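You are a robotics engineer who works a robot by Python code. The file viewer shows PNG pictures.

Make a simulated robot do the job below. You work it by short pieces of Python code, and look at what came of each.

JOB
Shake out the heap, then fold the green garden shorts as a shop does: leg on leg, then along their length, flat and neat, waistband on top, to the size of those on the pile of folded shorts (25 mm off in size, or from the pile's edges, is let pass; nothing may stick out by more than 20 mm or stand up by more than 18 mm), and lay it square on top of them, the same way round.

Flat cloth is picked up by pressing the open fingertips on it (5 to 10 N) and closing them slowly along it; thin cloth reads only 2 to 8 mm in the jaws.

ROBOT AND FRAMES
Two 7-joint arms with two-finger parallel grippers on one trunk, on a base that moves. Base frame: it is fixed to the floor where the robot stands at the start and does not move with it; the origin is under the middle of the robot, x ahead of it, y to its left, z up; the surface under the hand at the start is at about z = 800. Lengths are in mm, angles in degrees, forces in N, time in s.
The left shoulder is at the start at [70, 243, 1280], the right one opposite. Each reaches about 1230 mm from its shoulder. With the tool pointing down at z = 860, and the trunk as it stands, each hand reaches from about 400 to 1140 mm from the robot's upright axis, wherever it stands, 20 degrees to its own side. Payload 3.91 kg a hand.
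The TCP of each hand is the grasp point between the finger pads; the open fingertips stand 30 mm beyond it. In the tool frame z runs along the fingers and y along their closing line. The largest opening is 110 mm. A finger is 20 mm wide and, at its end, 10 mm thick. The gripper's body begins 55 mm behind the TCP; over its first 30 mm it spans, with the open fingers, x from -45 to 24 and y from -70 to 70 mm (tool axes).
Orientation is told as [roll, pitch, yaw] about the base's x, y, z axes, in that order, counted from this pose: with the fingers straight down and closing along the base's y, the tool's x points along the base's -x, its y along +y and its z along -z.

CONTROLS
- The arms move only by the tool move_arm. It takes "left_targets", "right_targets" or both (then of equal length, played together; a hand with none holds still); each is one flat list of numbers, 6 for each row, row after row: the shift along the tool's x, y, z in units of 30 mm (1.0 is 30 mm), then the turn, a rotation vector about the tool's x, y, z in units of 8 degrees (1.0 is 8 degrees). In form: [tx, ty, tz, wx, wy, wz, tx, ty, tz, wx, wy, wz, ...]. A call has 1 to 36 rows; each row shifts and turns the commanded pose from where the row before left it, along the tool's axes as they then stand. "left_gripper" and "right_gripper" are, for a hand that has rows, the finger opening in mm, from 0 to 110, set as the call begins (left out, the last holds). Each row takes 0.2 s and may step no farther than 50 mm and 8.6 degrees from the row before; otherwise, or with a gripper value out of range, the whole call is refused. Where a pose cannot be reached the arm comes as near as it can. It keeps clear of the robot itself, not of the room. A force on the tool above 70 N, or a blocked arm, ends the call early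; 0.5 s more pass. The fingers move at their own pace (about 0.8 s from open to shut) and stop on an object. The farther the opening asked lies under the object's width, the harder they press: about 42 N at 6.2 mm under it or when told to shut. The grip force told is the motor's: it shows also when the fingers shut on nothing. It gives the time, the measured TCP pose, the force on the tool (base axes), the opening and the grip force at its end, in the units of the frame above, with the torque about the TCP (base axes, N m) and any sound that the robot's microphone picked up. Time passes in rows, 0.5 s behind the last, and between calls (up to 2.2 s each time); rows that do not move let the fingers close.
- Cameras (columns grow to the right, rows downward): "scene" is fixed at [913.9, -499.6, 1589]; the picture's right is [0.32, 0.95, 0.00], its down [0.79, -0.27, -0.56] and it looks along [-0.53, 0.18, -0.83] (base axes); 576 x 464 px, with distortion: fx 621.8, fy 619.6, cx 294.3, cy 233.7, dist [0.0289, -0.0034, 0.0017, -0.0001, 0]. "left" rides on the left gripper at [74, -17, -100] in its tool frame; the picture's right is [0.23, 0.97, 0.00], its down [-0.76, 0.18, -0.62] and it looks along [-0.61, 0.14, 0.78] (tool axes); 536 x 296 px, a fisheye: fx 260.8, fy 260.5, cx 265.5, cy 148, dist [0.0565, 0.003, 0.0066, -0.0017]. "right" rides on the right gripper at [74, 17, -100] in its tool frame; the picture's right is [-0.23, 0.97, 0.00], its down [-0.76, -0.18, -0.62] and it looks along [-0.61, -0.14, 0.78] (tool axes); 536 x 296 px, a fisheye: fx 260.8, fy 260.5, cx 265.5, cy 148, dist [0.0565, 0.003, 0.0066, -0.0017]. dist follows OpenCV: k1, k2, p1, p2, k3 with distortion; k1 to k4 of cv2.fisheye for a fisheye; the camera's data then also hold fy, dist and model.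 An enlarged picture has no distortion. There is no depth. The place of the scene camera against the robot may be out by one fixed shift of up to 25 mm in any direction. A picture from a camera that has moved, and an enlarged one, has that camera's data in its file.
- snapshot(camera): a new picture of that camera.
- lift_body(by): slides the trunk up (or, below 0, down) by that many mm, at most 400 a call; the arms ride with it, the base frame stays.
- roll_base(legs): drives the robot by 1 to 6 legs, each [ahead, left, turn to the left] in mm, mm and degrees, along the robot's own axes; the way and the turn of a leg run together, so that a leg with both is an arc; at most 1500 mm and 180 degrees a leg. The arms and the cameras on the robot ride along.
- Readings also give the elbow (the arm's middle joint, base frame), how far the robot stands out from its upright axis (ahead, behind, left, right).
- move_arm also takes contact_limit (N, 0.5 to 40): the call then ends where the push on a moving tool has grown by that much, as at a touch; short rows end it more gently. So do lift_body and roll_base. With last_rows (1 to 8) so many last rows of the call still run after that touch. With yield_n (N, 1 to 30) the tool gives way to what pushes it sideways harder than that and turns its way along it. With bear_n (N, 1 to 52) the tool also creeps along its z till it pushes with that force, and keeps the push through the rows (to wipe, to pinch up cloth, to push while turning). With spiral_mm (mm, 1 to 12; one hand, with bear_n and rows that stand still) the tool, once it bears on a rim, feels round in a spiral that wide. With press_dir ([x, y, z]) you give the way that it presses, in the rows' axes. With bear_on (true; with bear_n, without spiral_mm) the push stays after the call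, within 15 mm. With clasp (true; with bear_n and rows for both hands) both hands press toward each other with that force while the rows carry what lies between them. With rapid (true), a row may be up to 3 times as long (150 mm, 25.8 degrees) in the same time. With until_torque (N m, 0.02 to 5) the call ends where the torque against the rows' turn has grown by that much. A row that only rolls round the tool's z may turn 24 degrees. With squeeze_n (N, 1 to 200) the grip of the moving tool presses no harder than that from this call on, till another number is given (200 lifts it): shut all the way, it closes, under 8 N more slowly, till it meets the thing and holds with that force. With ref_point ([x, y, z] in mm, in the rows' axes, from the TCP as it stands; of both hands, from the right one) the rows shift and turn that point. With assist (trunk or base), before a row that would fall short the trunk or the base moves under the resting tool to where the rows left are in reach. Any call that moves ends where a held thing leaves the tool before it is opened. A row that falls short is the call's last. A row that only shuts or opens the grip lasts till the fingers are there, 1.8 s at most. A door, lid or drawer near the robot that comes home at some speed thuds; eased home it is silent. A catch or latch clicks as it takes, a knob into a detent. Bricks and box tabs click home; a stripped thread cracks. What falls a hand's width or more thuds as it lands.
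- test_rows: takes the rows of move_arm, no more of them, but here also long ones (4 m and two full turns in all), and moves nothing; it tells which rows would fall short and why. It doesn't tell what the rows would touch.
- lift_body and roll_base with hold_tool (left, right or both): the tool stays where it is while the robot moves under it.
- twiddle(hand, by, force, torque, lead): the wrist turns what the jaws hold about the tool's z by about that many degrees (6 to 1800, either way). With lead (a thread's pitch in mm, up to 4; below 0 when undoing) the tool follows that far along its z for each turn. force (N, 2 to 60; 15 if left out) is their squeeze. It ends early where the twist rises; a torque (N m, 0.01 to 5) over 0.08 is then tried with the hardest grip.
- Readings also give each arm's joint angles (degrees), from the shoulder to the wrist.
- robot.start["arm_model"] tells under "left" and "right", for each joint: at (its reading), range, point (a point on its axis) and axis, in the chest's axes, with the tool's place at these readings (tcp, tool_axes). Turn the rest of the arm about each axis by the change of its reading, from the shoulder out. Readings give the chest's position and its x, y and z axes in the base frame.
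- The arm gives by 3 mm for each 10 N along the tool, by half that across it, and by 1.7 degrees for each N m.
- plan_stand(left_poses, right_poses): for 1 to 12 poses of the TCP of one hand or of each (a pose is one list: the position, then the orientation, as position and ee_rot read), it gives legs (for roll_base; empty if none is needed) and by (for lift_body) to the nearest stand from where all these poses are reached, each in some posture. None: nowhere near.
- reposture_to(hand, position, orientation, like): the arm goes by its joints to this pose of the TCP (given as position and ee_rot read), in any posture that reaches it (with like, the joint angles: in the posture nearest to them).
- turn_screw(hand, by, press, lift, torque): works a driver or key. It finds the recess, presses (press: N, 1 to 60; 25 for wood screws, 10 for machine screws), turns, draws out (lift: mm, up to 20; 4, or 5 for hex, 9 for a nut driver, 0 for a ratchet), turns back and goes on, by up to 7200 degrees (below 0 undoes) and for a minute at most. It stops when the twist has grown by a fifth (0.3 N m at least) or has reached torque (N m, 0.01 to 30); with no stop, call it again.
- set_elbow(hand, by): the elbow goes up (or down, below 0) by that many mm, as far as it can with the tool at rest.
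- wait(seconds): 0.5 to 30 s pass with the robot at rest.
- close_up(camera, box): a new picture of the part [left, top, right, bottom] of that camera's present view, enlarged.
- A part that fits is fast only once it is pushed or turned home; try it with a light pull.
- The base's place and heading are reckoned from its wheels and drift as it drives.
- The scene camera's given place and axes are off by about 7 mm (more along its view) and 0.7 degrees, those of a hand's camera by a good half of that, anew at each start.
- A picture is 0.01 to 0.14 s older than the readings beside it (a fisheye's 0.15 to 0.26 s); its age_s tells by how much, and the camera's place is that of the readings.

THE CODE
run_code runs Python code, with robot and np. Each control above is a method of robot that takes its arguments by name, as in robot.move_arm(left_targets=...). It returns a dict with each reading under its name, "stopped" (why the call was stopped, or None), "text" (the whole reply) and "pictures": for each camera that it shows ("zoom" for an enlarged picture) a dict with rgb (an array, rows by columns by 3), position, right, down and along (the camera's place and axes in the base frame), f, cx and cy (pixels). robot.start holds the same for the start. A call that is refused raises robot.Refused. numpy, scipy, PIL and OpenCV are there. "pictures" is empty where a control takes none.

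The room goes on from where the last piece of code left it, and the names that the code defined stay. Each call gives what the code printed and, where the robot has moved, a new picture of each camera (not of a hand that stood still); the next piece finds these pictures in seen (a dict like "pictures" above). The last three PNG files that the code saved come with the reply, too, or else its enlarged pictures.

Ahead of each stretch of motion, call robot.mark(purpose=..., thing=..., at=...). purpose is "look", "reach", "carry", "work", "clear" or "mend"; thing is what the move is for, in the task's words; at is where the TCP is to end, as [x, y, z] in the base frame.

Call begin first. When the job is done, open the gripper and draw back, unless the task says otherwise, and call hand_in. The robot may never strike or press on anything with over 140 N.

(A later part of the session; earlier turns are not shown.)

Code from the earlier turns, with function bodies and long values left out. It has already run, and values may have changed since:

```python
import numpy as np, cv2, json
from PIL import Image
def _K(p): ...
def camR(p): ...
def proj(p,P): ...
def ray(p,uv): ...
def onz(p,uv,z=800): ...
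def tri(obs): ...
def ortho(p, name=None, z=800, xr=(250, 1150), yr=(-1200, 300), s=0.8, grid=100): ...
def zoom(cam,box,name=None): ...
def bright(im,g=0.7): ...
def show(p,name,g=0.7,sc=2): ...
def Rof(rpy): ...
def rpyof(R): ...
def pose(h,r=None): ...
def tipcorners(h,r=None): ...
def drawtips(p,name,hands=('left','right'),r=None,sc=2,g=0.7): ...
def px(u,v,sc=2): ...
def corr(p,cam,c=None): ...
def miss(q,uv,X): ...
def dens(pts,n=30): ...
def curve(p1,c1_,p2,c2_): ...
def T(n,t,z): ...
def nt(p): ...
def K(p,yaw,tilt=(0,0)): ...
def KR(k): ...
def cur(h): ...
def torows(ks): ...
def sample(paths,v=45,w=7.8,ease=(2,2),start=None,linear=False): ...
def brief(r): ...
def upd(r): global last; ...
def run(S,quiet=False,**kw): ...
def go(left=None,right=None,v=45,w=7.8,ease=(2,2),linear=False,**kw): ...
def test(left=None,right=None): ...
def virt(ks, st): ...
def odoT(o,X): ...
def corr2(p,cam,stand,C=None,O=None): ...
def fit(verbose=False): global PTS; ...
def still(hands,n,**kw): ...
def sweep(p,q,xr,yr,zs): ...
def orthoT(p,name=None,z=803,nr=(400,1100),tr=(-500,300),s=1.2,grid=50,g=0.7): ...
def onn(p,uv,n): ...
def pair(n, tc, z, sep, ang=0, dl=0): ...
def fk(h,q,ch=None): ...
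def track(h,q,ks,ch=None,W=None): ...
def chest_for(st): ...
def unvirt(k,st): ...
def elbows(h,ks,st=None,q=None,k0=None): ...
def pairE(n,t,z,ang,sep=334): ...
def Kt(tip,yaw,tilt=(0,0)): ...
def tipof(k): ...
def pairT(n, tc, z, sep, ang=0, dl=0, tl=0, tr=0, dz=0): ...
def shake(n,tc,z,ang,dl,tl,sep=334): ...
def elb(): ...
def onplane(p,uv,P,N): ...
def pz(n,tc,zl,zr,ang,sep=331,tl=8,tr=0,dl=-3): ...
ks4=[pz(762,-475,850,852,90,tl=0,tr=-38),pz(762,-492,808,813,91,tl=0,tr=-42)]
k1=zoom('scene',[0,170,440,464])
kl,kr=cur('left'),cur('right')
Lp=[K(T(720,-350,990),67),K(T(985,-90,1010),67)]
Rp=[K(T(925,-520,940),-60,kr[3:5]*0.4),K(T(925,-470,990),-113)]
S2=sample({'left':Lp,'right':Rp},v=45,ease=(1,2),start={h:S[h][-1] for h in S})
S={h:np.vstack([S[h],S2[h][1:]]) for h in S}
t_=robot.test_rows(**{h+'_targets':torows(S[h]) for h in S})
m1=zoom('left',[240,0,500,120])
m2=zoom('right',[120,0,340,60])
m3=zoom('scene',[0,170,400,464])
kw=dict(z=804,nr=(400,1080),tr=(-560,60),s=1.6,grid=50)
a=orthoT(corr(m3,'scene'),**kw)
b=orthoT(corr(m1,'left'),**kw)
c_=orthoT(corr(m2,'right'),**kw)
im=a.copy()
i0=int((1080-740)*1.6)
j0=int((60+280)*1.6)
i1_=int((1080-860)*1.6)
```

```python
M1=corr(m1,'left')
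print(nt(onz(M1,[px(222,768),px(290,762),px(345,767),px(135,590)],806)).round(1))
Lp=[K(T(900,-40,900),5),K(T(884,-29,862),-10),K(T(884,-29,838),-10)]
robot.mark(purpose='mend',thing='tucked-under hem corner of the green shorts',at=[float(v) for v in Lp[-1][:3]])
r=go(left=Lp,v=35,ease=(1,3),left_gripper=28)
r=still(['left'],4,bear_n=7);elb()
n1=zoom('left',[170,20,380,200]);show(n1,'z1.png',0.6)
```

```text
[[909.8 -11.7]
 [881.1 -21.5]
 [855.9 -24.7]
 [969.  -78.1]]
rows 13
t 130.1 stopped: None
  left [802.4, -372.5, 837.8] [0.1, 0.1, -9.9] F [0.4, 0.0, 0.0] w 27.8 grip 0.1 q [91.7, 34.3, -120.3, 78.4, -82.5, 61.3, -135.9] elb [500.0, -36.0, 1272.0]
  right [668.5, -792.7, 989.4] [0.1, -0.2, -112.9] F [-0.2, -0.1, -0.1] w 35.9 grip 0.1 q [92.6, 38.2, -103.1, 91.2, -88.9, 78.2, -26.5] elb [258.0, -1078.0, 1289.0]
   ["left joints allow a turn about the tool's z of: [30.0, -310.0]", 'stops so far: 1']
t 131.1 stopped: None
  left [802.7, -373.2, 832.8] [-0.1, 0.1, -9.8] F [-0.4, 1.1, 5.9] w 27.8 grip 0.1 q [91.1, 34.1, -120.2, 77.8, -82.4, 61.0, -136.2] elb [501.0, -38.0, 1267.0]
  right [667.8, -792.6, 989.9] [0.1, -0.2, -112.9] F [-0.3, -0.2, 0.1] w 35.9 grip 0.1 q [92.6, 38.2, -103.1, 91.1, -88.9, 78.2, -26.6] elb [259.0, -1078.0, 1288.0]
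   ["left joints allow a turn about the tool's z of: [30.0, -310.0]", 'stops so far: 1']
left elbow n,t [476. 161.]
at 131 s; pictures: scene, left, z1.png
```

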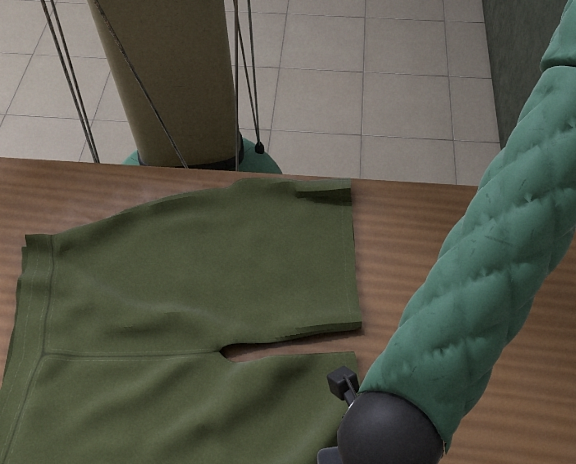

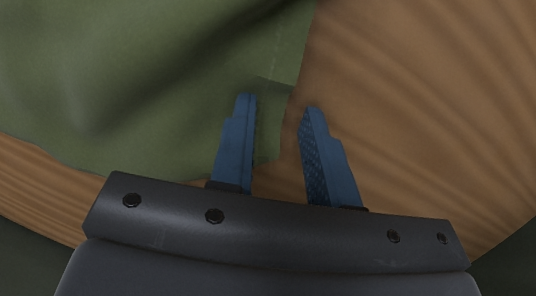

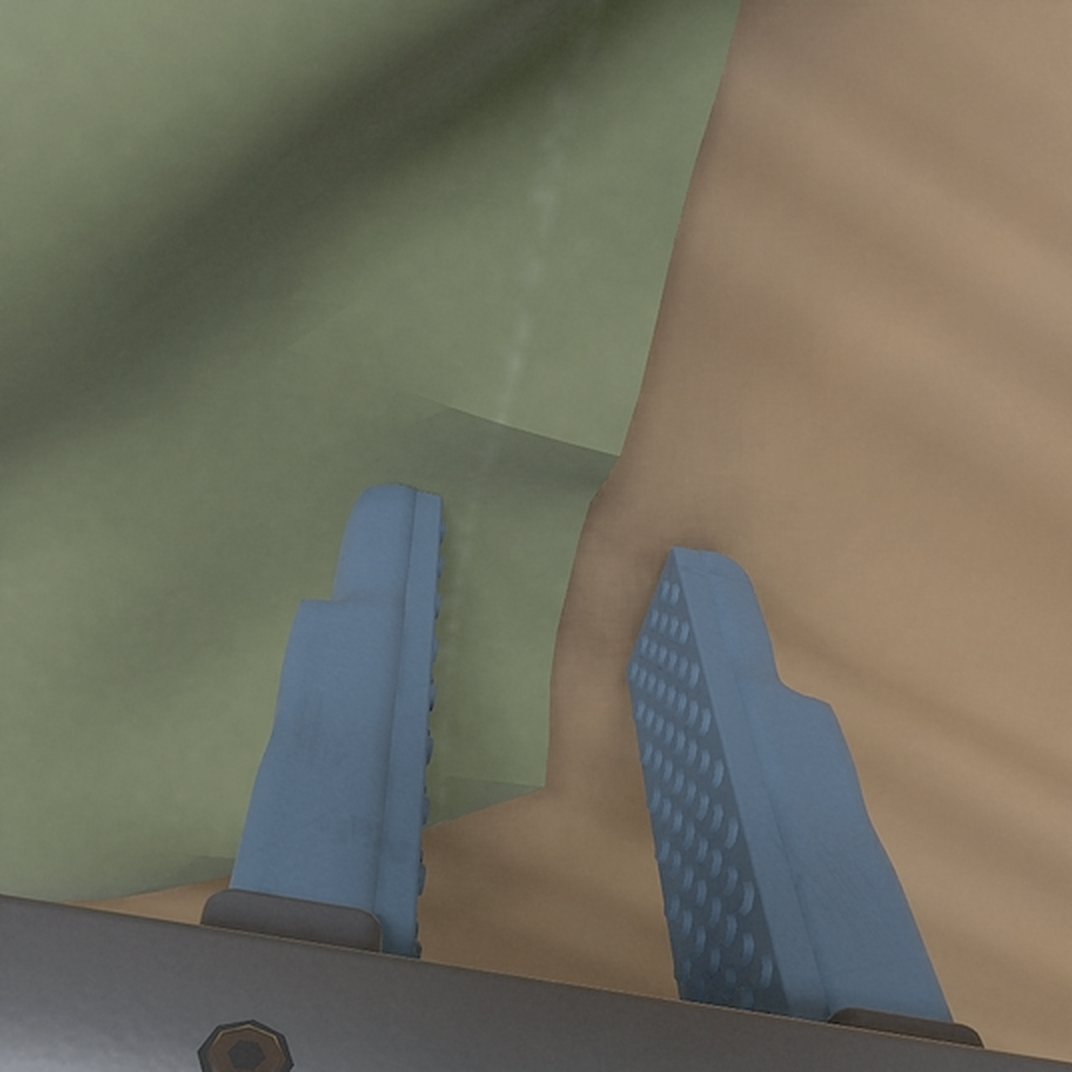

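```python
r=still(['left'],5,bear_n=7,left_gripper=0,squeeze_n=40)
if r['left_gripper_width']>1.2:
    r=go(left=[K(T(884,-31,860),-10),K(T(884,-45,900),-10)],v=20,ease=(1,1))
    n2=zoom('left',[120,10,400,200]);show(n2,'z1.png',0.6)
```

```text
t 132.8 stopped: None
  left [802.7, -373.3, 832.0] [-0.2, 0.1, -9.9] F [-0.3, -1.5, 5.8] w 0.8 grip 42.0 q [91.0, 34.2, -120.1, 77.8, -82.5, 60.9, -136.2] elb [500.0, -37.0, 1267.0]
  right [668.3, -792.8, 989.0] [0.1, -0.2, -112.9] F [-0.4, -0.1, -0.3] w 35.9 grip 0.1 q [92.5, 38.2, -103.1, 91.0, -88.9, 78.2, -26.6] elb [259.0, -1078.0, 1288.0]
   ["left joints allow a turn about the tool's z of: [30.0, -310.0]", 'stops so far: 1']
at 133 s; pictures: scene, left
```

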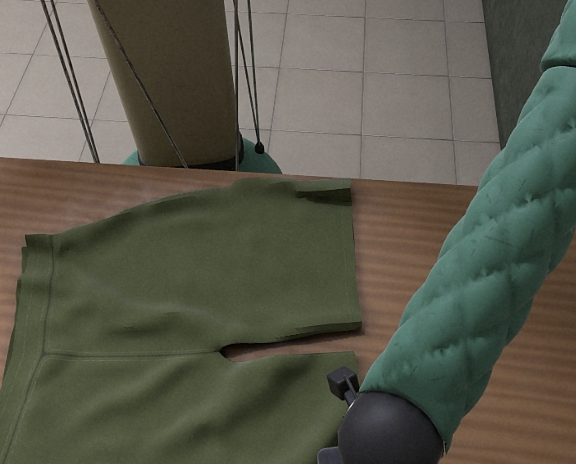

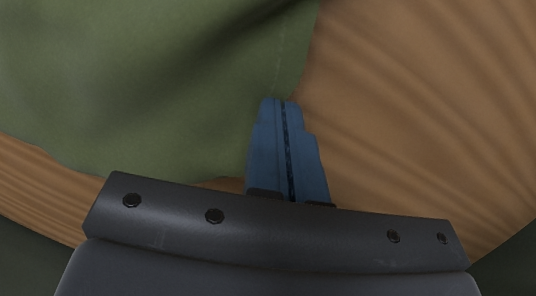

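```python
n2=zoom('left',[235,55,335,155]);show(n2,'z1.png',0.6)
```

```text
at 133 s; pictures: z1.png
```

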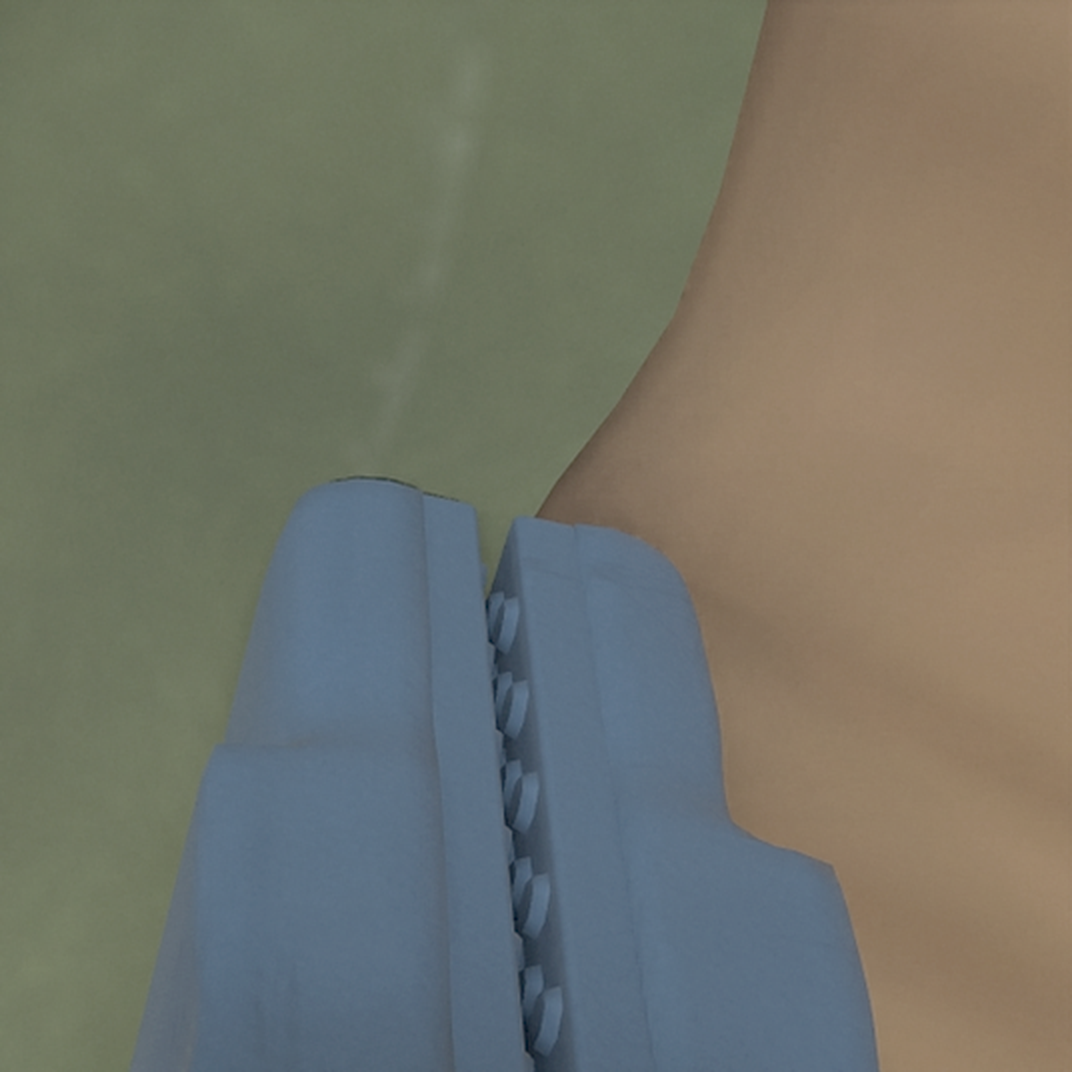

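```python
r=go(left=[K(T(884,-31,850),-10),K(T(884,-38,872),-10)],v=14,ease=(1,1))
n2=zoom('left',[120,10,400,200]);show(n2,'z1.png',0.6)
```

```text
rows 4
t 134.6 stopped: None
  left [798.9, -379.8, 869.4] [0.3, 0.1, -9.9] F [0.2, -0.3, -0.2] w 0.5 grip 42.4 q [93.6, 34.9, -119.4, 80.3, -82.4, 63.5, -134.7] elb [498.0, -31.0, 1287.0]
  right [668.5, -792.7, 989.2] [0.1, -0.2, -112.9] F [-0.1, 0.0, 0.1] w 35.9 grip 0.1 q [92.6, 38.2, -103.1, 91.2, -88.9, 78.2, -26.5] elb [259.0, -1078.0, 1288.0]
   ["left joints allow a turn about the tool's z of: [30.0, -310.0]", 'stops so far: 1']
at 135 s; pictures: scene, left, z1.png
```

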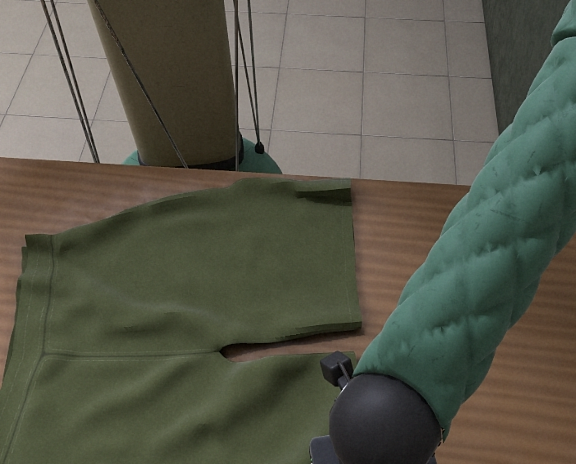

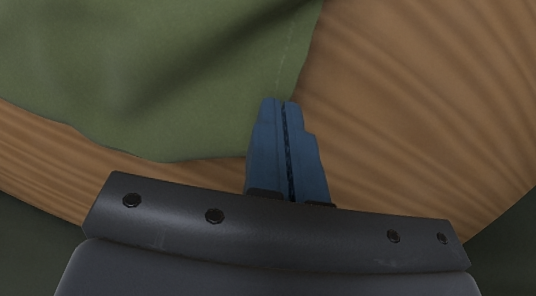

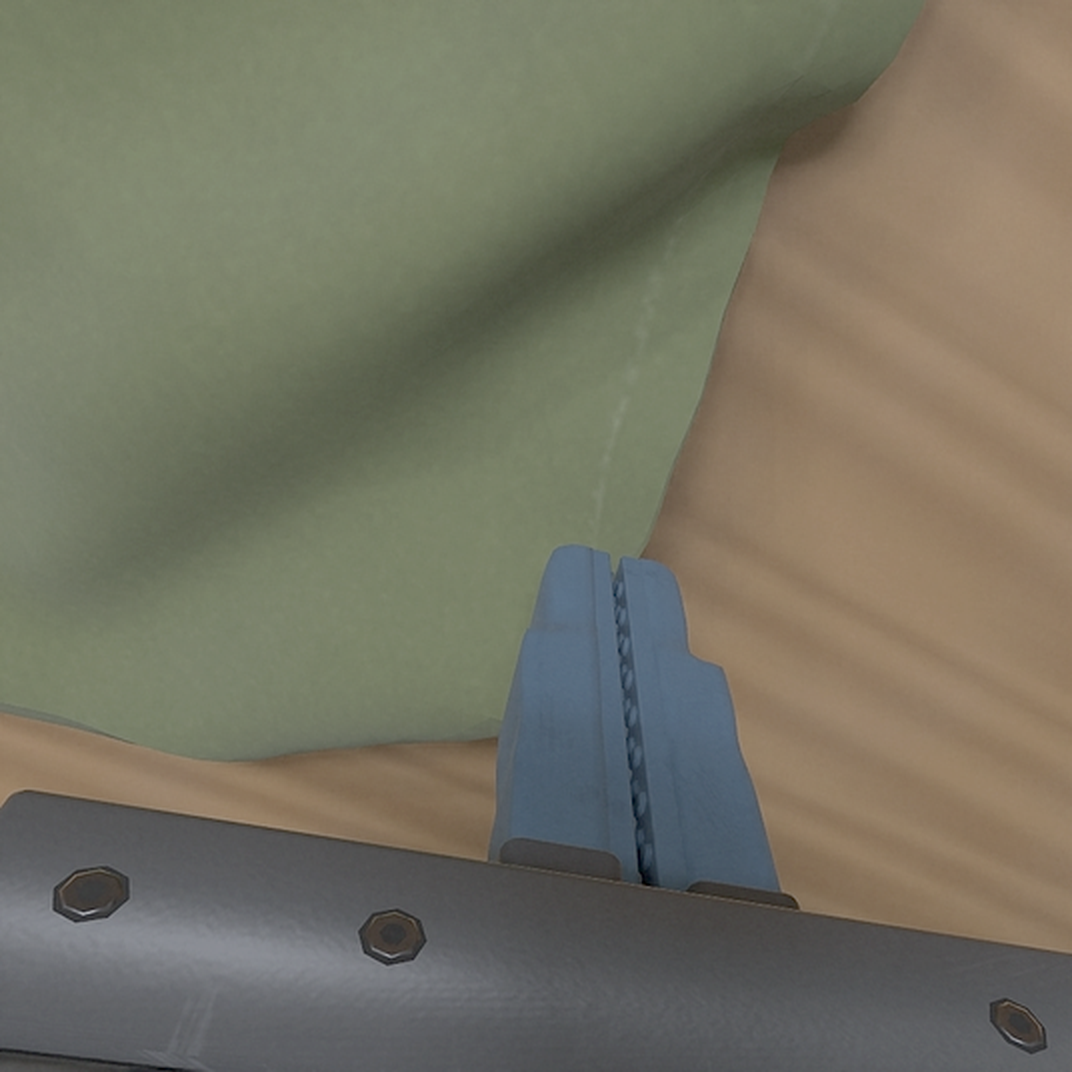

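```python
Lp=[K(T(879,-43,866),-16),K(T(876,-45,850),-22),K(T(876,-45,835),-22)]
robot.mark(purpose='mend',thing='tucked-under hem corner of the green shorts',at=[float(v) for v in Lp[-1][:3]])
r=go(left=Lp,v=10,w=4,ease=(1,1),left_gripper=58)
r=still(['left'],4,bear_n=8)
n1=zoom('left',[170,20,380,200]);show(n1,'z1.png',0.6)
r=still(['left'],10,bear_n=8,left_gripper=0,squeeze_n=7)
n2=zoom('left',[170,20,380,200]);show(n2,'z2.png',0.6)
```

```text
rows 6
t 136.1 stopped: None
  left [787.9, -383.8, 835.0] [0.0, 0.0, -21.9] F [0.7, 0.4, 2.1] w 57.8 grip 0.1 q [91.3, 34.4, -119.8, 80.4, -84.1, 61.1, -145.5] elb [500.0, -36.0, 1270.0]
  right [668.5, -792.6, 989.3] [0.1, -0.2, -112.9] F [-0.2, 0.0, -0.1] w 35.9 grip 0.1 q [92.5, 38.2, -103.1, 91.1, -88.9, 78.1, -26.5] elb [259.0, -1078.0, 1289.0]
   ["left joints allow a turn about the tool's z of: [20.0, -320.0]", 'stops so far: 1']
t 137.2 stopped: None
  left [788.5, -383.7, 834.1] [-0.2, -0.2, -22.0] F [-0.8, 1.0, 7.4] w 57.8 grip 0.1 q [91.0, 34.4, -119.6, 80.1, -83.9, 60.9, -145.9] elb [500.0, -35.9, 1268.0]
  right [668.2, -792.6, 989.3] [0.1, -0.2, -112.9] F [-0.1, -0.3, -0.2] w 35.9 grip 0.1 q [92.5, 38.1, -103.1, 91.0, -88.9, 78.1, -26.6] elb [259.0, -1078.0, 1289.0]
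   ["left joints allow a turn about the tool's z of: [20.0, -320.0]", 'stops so far: 1']
t 143.0 stopped: None
  left [788.3, -384.9, 834.1] [-0.3, -0.2, -22.3] F [-0.6, -0.5, 7.7] w 11.1 grip 4.7 q [90.9, 34.4, -119.3, 80.1, -84.2, 61.0, -146.1] elb [500.0, -36.0, 1267.0]
  right [668.2, -792.8, 989.3] [0.1, -0.2, -112.9] F [-0.2, -0.4, -0.1] w 35.9 grip 0.0 q [92.5, 38.1, -103.1, 91.0, -88.9, 78.1, -26.6] elb [259.0, -1078.0, 1289.0]
   ["left joints allow a turn about the tool's z of: [20.0, -320.0]", 'stops so far: 1']
at 143 s; pictures: scene, left, z1.png, z2.png
```

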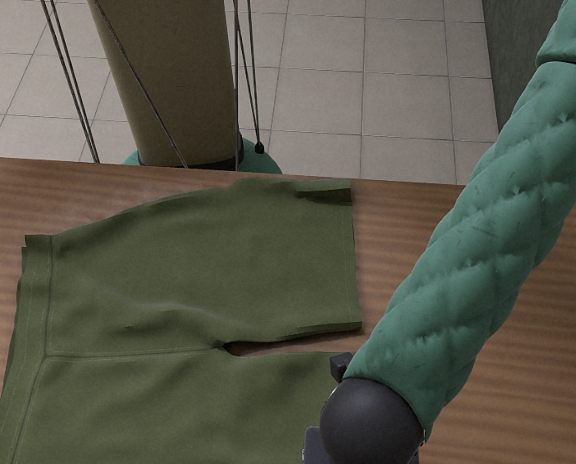

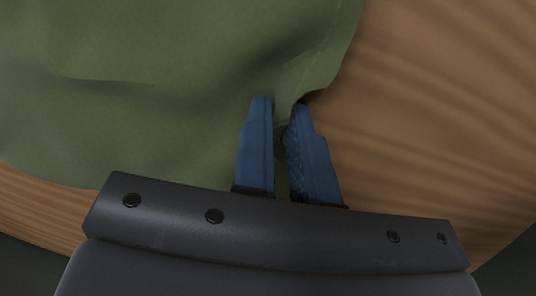

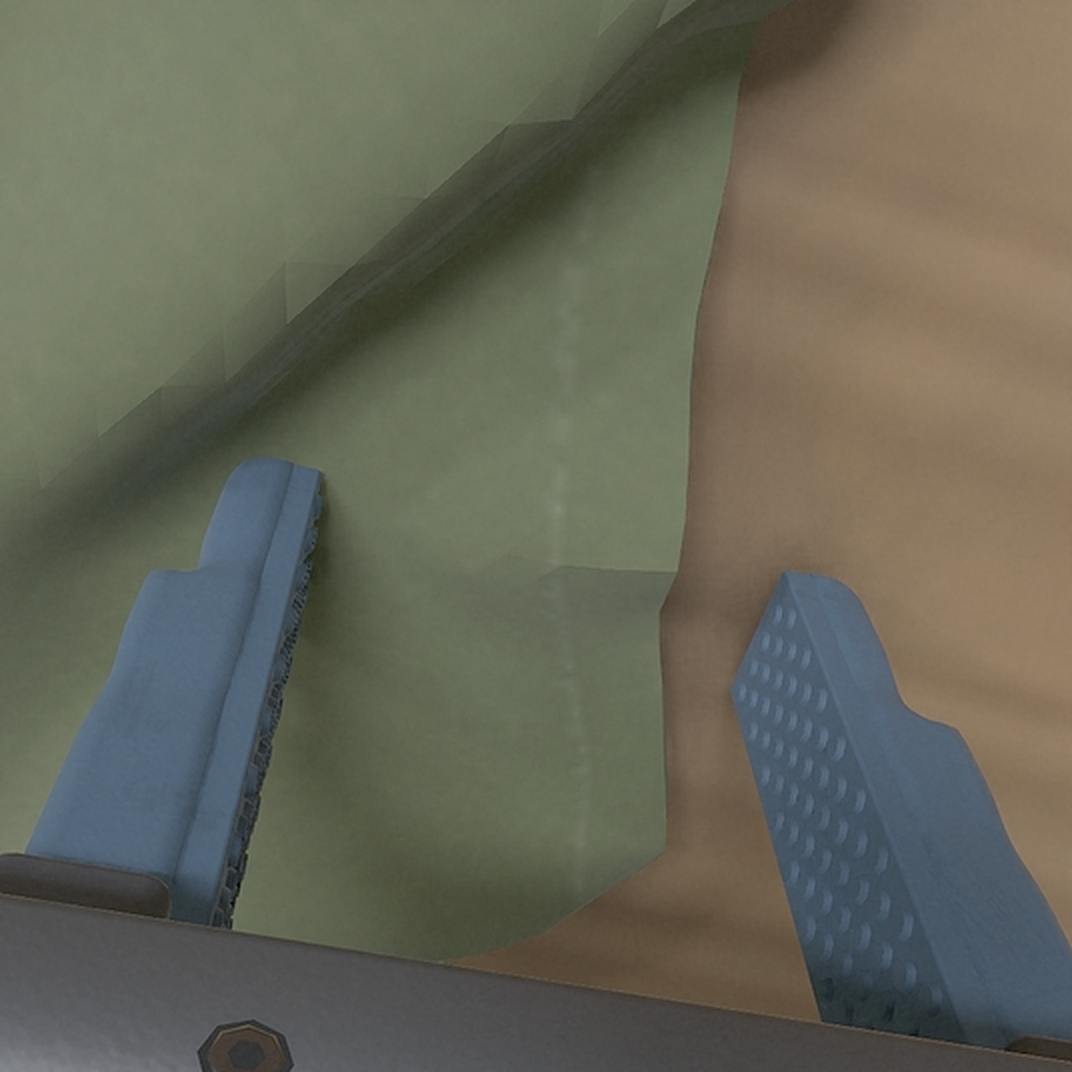

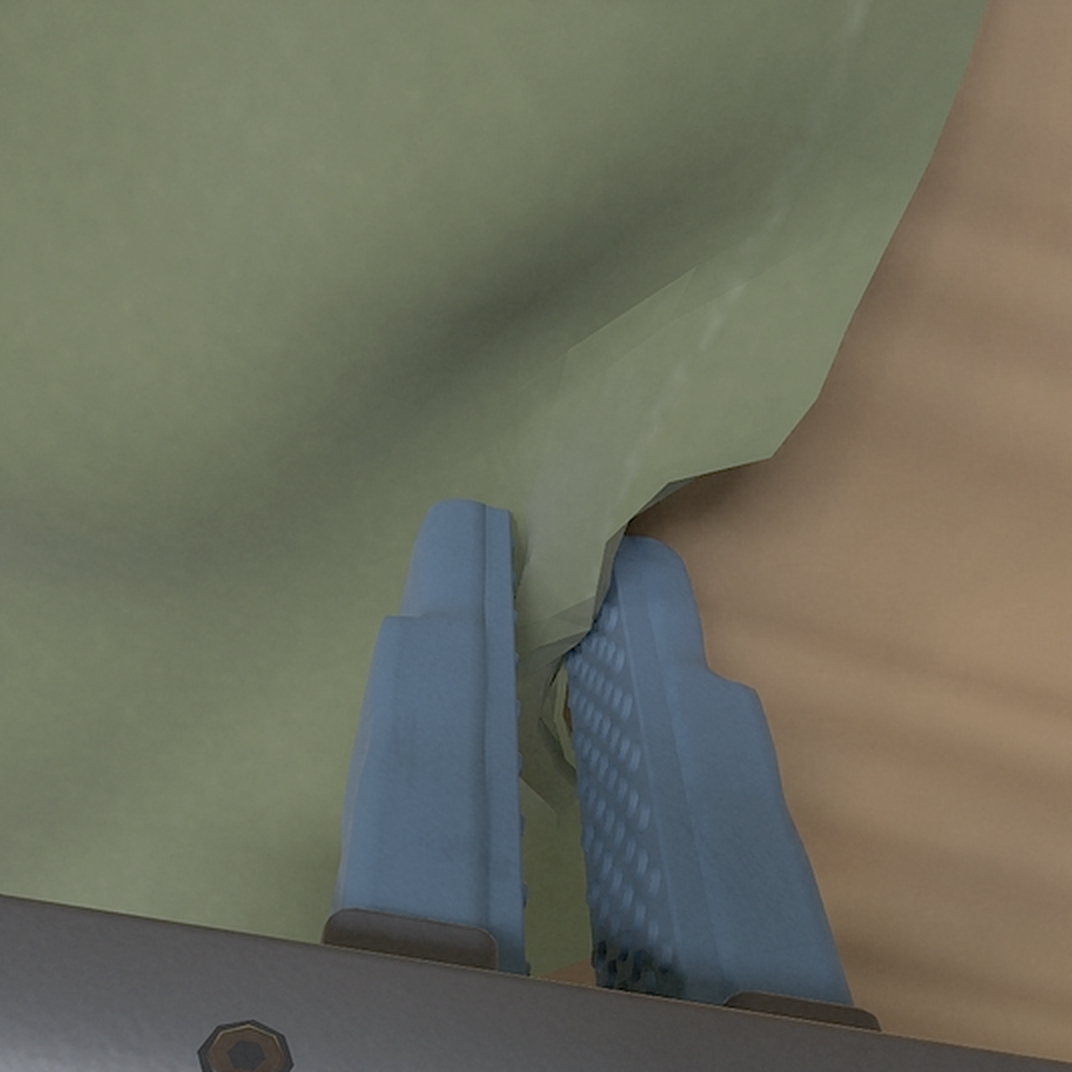

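```python
r=still(['left'],3,bear_n=6,left_gripper=0,squeeze_n=40)
if r['left_gripper_width']>1.2:
    r=go(left=[K(T(876,-50,860),-22),K(T(874,-65,900),-22)],v=20,ease=(1,1))
    n2=zoom('left',[120,10,400,200]);show(n2,'z1.png',0.6)
    n3=zoom('scene',[150,330,400,464]);show(n3,'z2.png',0.6)
```

```text
t 144.1 stopped: None
  left [788.2, -384.1, 834.3] [-0.2, -0.5, -22.2] F [-0.3, -0.3, 5.9] w 3.5 grip 42.1 q [90.9, 34.6, -119.4, 80.4, -84.5, 60.8, -145.7] elb [499.0, -34.0, 1267.0]
  right [668.4, -792.8, 989.1] [0.1, -0.2, -112.9] F [-0.1, -0.2, 0.0] w 35.9 grip 0.0 q [92.5, 38.1, -103.1, 91.0, -88.9, 78.1, -26.6] elb [259.0, -1078.0, 1289.0]
   ["left joints allow a turn about the tool's z of: [20.0, -320.0]", 'stops so far: 1']
rows 5
t 145.4 stopped: None
  left [778.9, -401.8, 896.7] [0.0, 0.4, -21.6] F [-0.2, 0.0, -0.8] w 3.5 grip 41.8 q [94.7, 35.1, -117.7, 83.9, -83.1, 65.5, -143.1] elb [497.0, -30.0, 1299.0]
  right [668.4, -792.7, 989.2] [0.1, -0.2, -112.9] F [-0.3, -0.2, 0.0] w 35.9 grip 0.0 q [92.5, 38.2, -103.1, 91.1, -88.9, 78.1, -26.6] elb [259.0, -1078.0, 1289.0]
   ["left joints allow a turn about the tool's z of: [20.0, -320.0]", 'stops so far: 1']
at 146 s; pictures: scene, left, z1.png, z2.png
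```

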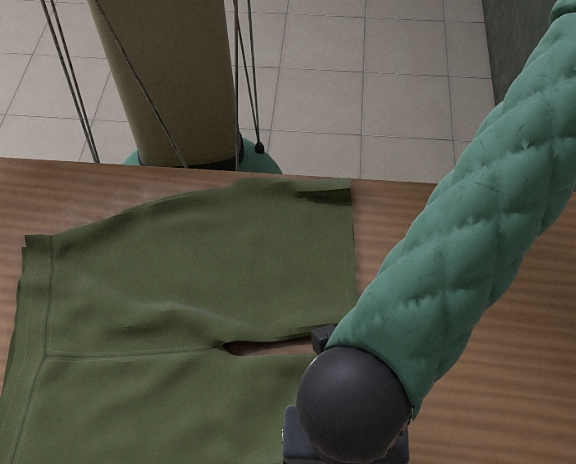

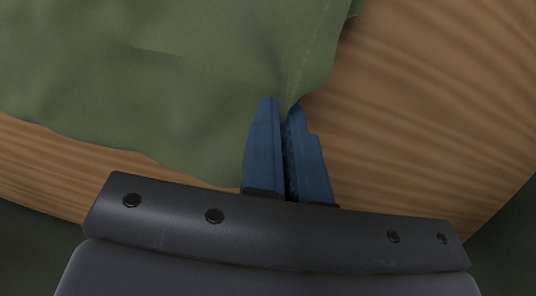

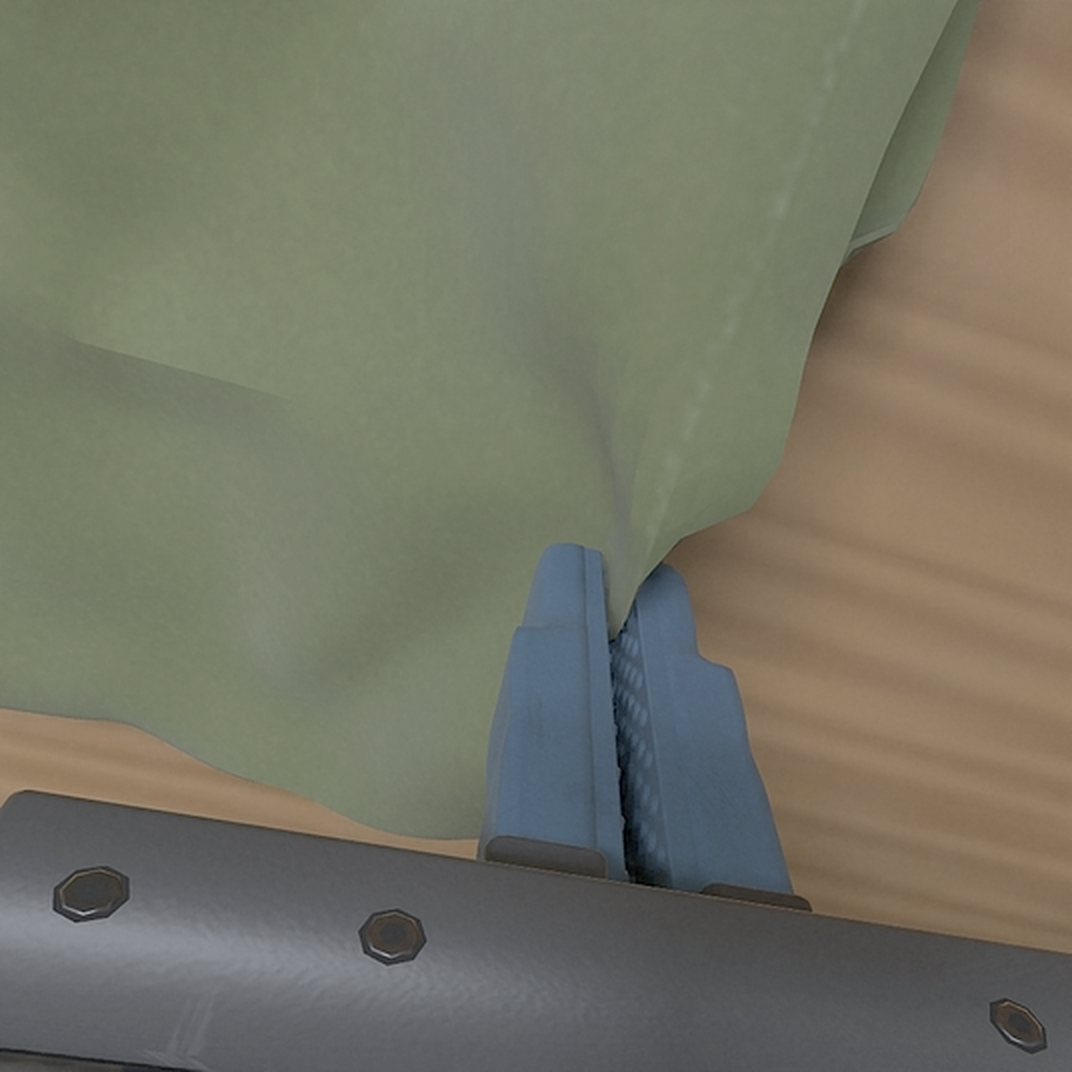

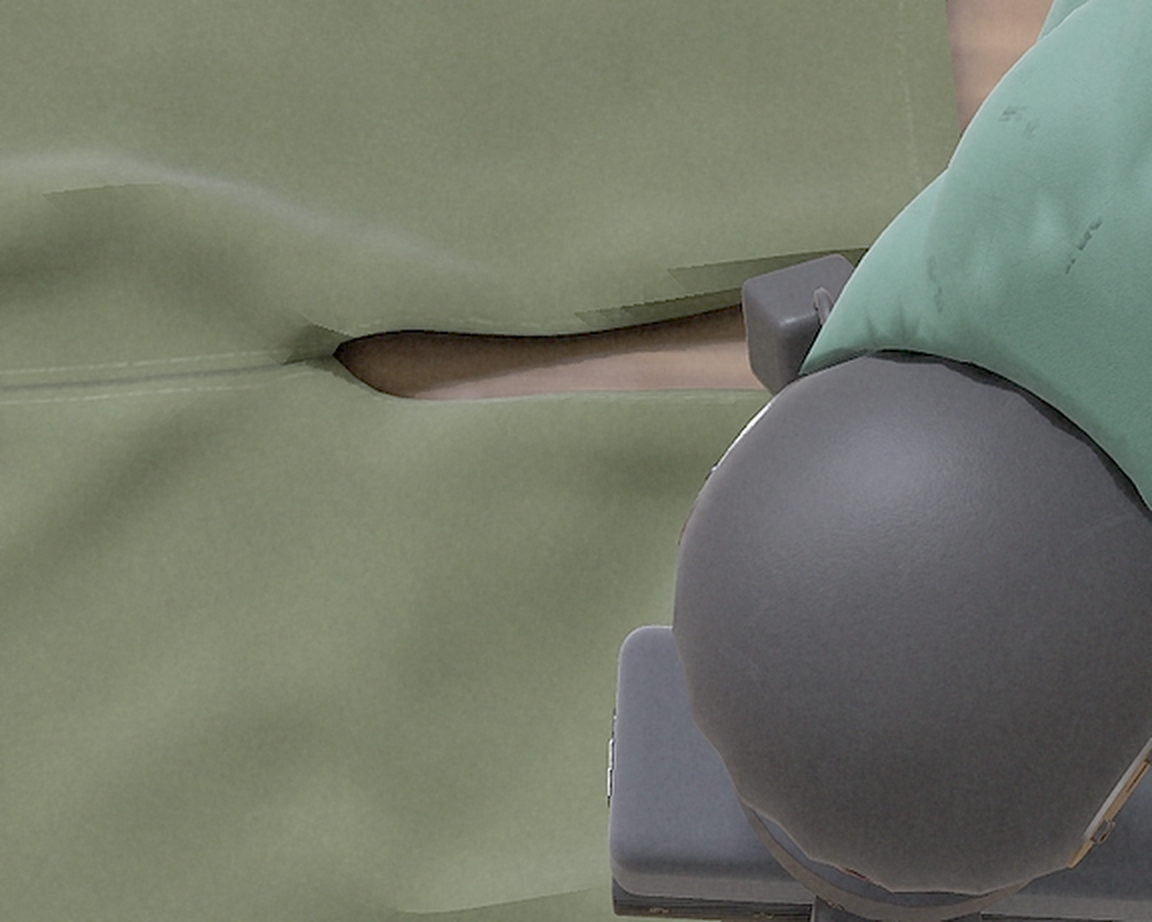

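```python
Lp=[K(T(850,-85,876),-22),K(T(822,-108,852),-22)]
r=go(left=Lp,v=16,ease=(1,1))
n2=zoom('left',[120,10,400,200]);show(n2,'z1.png',0.6)
```

```text
rows 7
t 147.3 stopped: None
  left [714.7, -420.0, 852.5] [0.4, -0.1, -22.1] F [0.4, 0.0, 0.1] w 3.5 grip 42.4 q [94.4, 35.2, -120.9, 91.9, -88.0, 61.3, -134.5] elb [497.0, -28.0, 1289.0]
  right [668.4, -792.8, 989.2] [0.1, -0.2, -112.9] F [0.0, -0.1, 0.1] w 35.9 grip 0.2 q [92.8, 38.2, -103.0, 91.2, -88.7, 78.4, -26.6] elb [258.0, -1078.0, 1286.0]
   ["left joints allow a turn about the tool's z of: [30.0, -310.0]", 'stops so far: 1']
at 147 s; pictures: scene, left, z1.png
```

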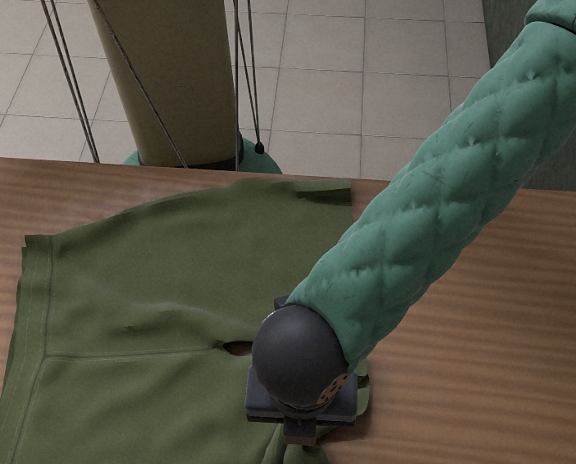

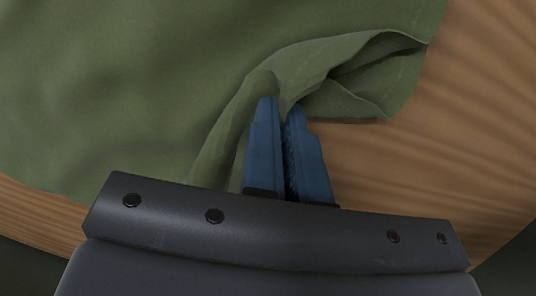

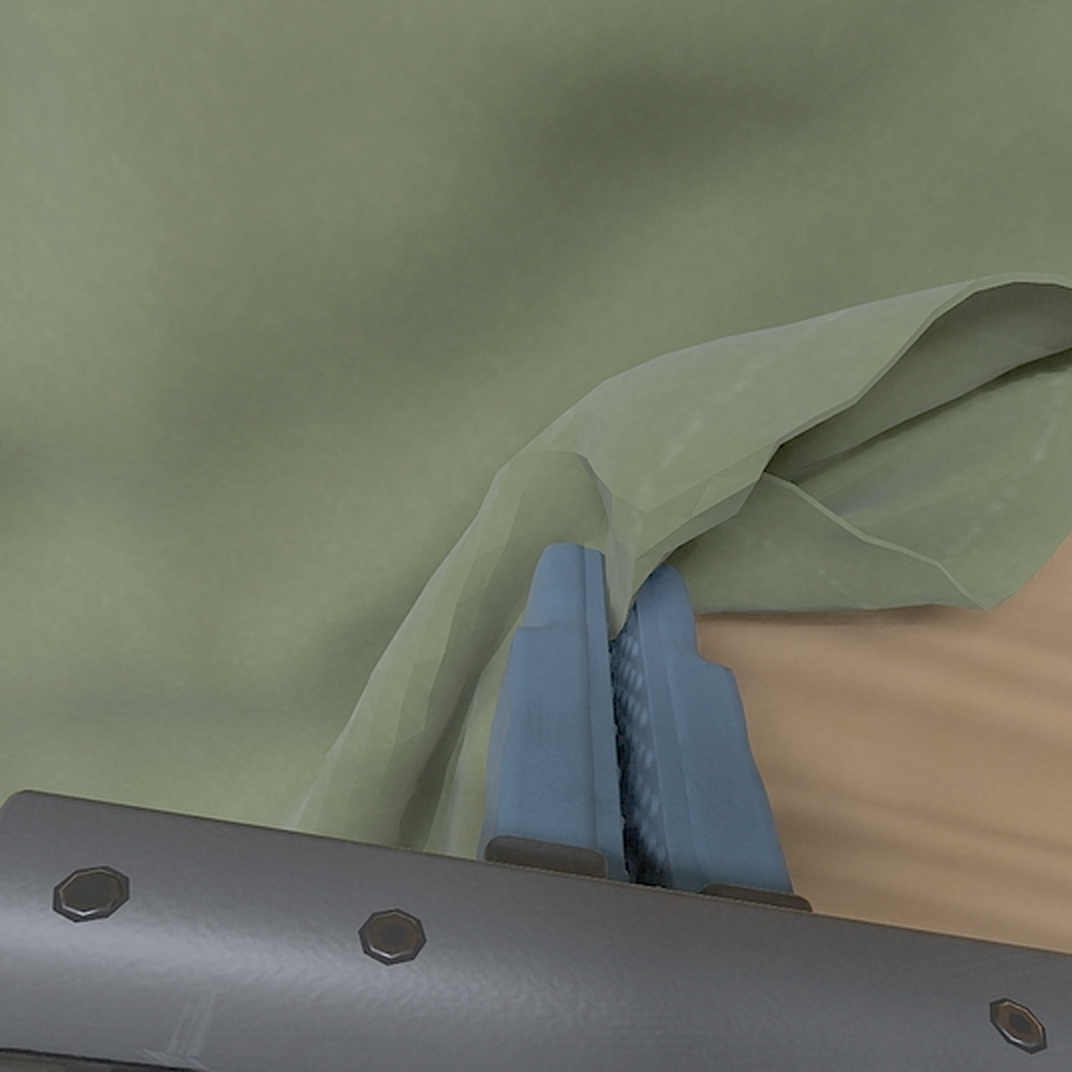

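```python
n3=zoom('scene',[180,420,420,464]);show(n3,'z2.png',0.6)
orthoT(corr(n3,'scene'),'z1.png',z=806,nr=(720,1020),tr=(-280,40),s=3,grid=20,g=0.6);
```

```text
at 147 s; pictures: z2.png, z1.png
```

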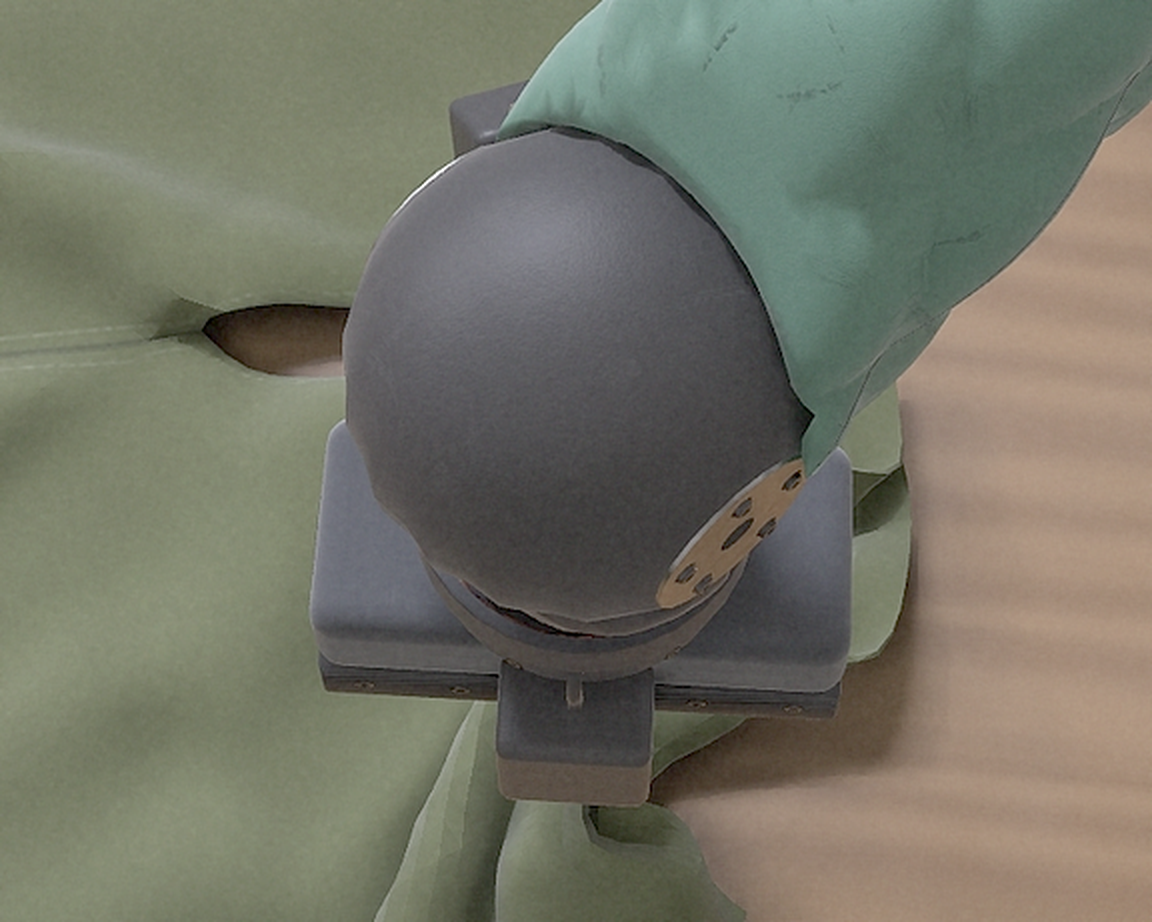

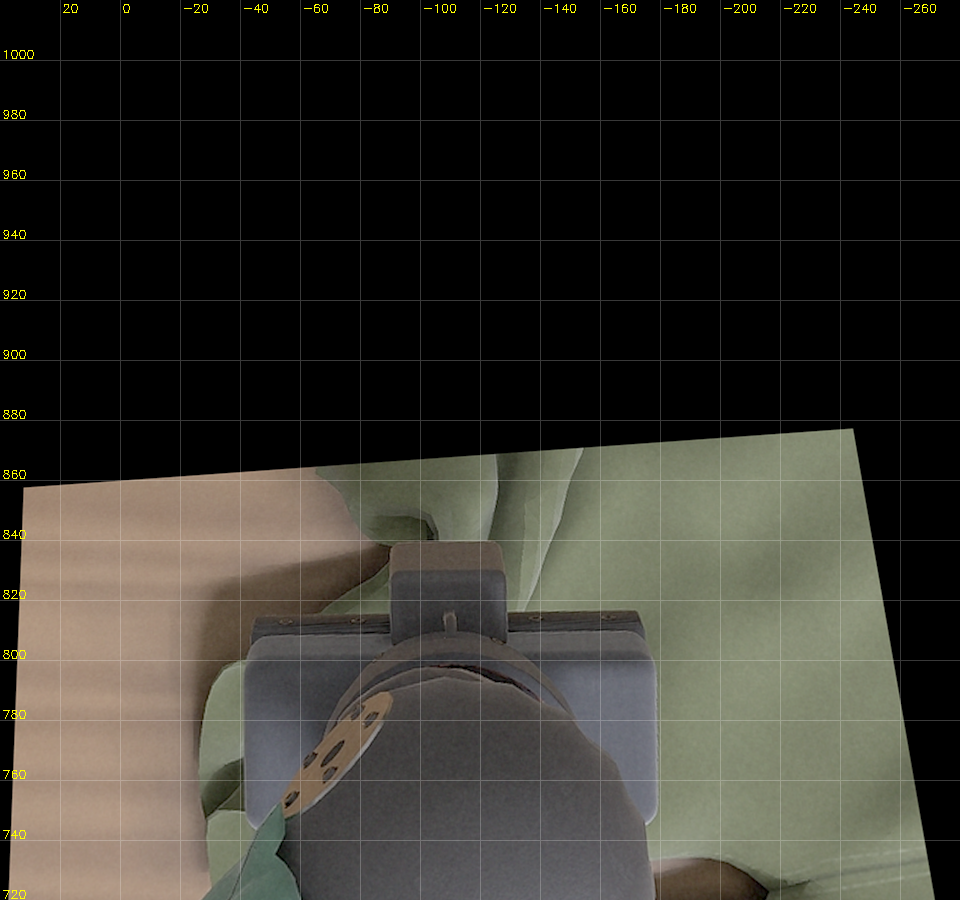

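```python
k=cur('left')
robot.mark(purpose='reach',thing='far hem corner of the green shorts',at=[float(v) for v in T(940,-110,950)])
S=sample({'left':[K(k[:3]+[0,0,40],k[5]),K(T(880,-110,935),20),K(T(940,-110,950),67)]},v=25,ease=(1,2))
S['left']=np.vstack([S['left'][:1],S['left'][:1],S['left']])
r=run(S,left_gripper=26)
n4=zoom('left',[200,0,480,180]);show(n4,'z2.png',0.6)
orthoT(corr(n4,'left'),'z1.png',z=806,nr=(700,1030),tr=(-280,40),s=3,grid=20,g=0.6);
```

```text
rows 17
t 151.9 stopped: None
  left [822.7, -468.5, 949.4] [0.0, 0.3, 67.0] F [0.3, 0.0, -0.4] w 25.7 grip 0.0 q [99.1, 26.9, -120.1, 75.2, -74.7, 66.8, -57.8] elb [515.0, -103.0, 1333.0]
  right [668.3, -793.2, 989.1] [0.1, -0.2, -112.9] F [-0.1, -0.4, -0.1] w 35.9 grip 0.0 q [92.8, 38.3, -103.0, 91.3, -88.7, 78.4, -26.5] elb [258.0, -1079.0, 1287.0]
   ["left joints allow a turn about the tool's z of: [110.0, -240.0]", 'stops so far: 1']
at 152 s; pictures: scene, left, z2.png, z1.png
```

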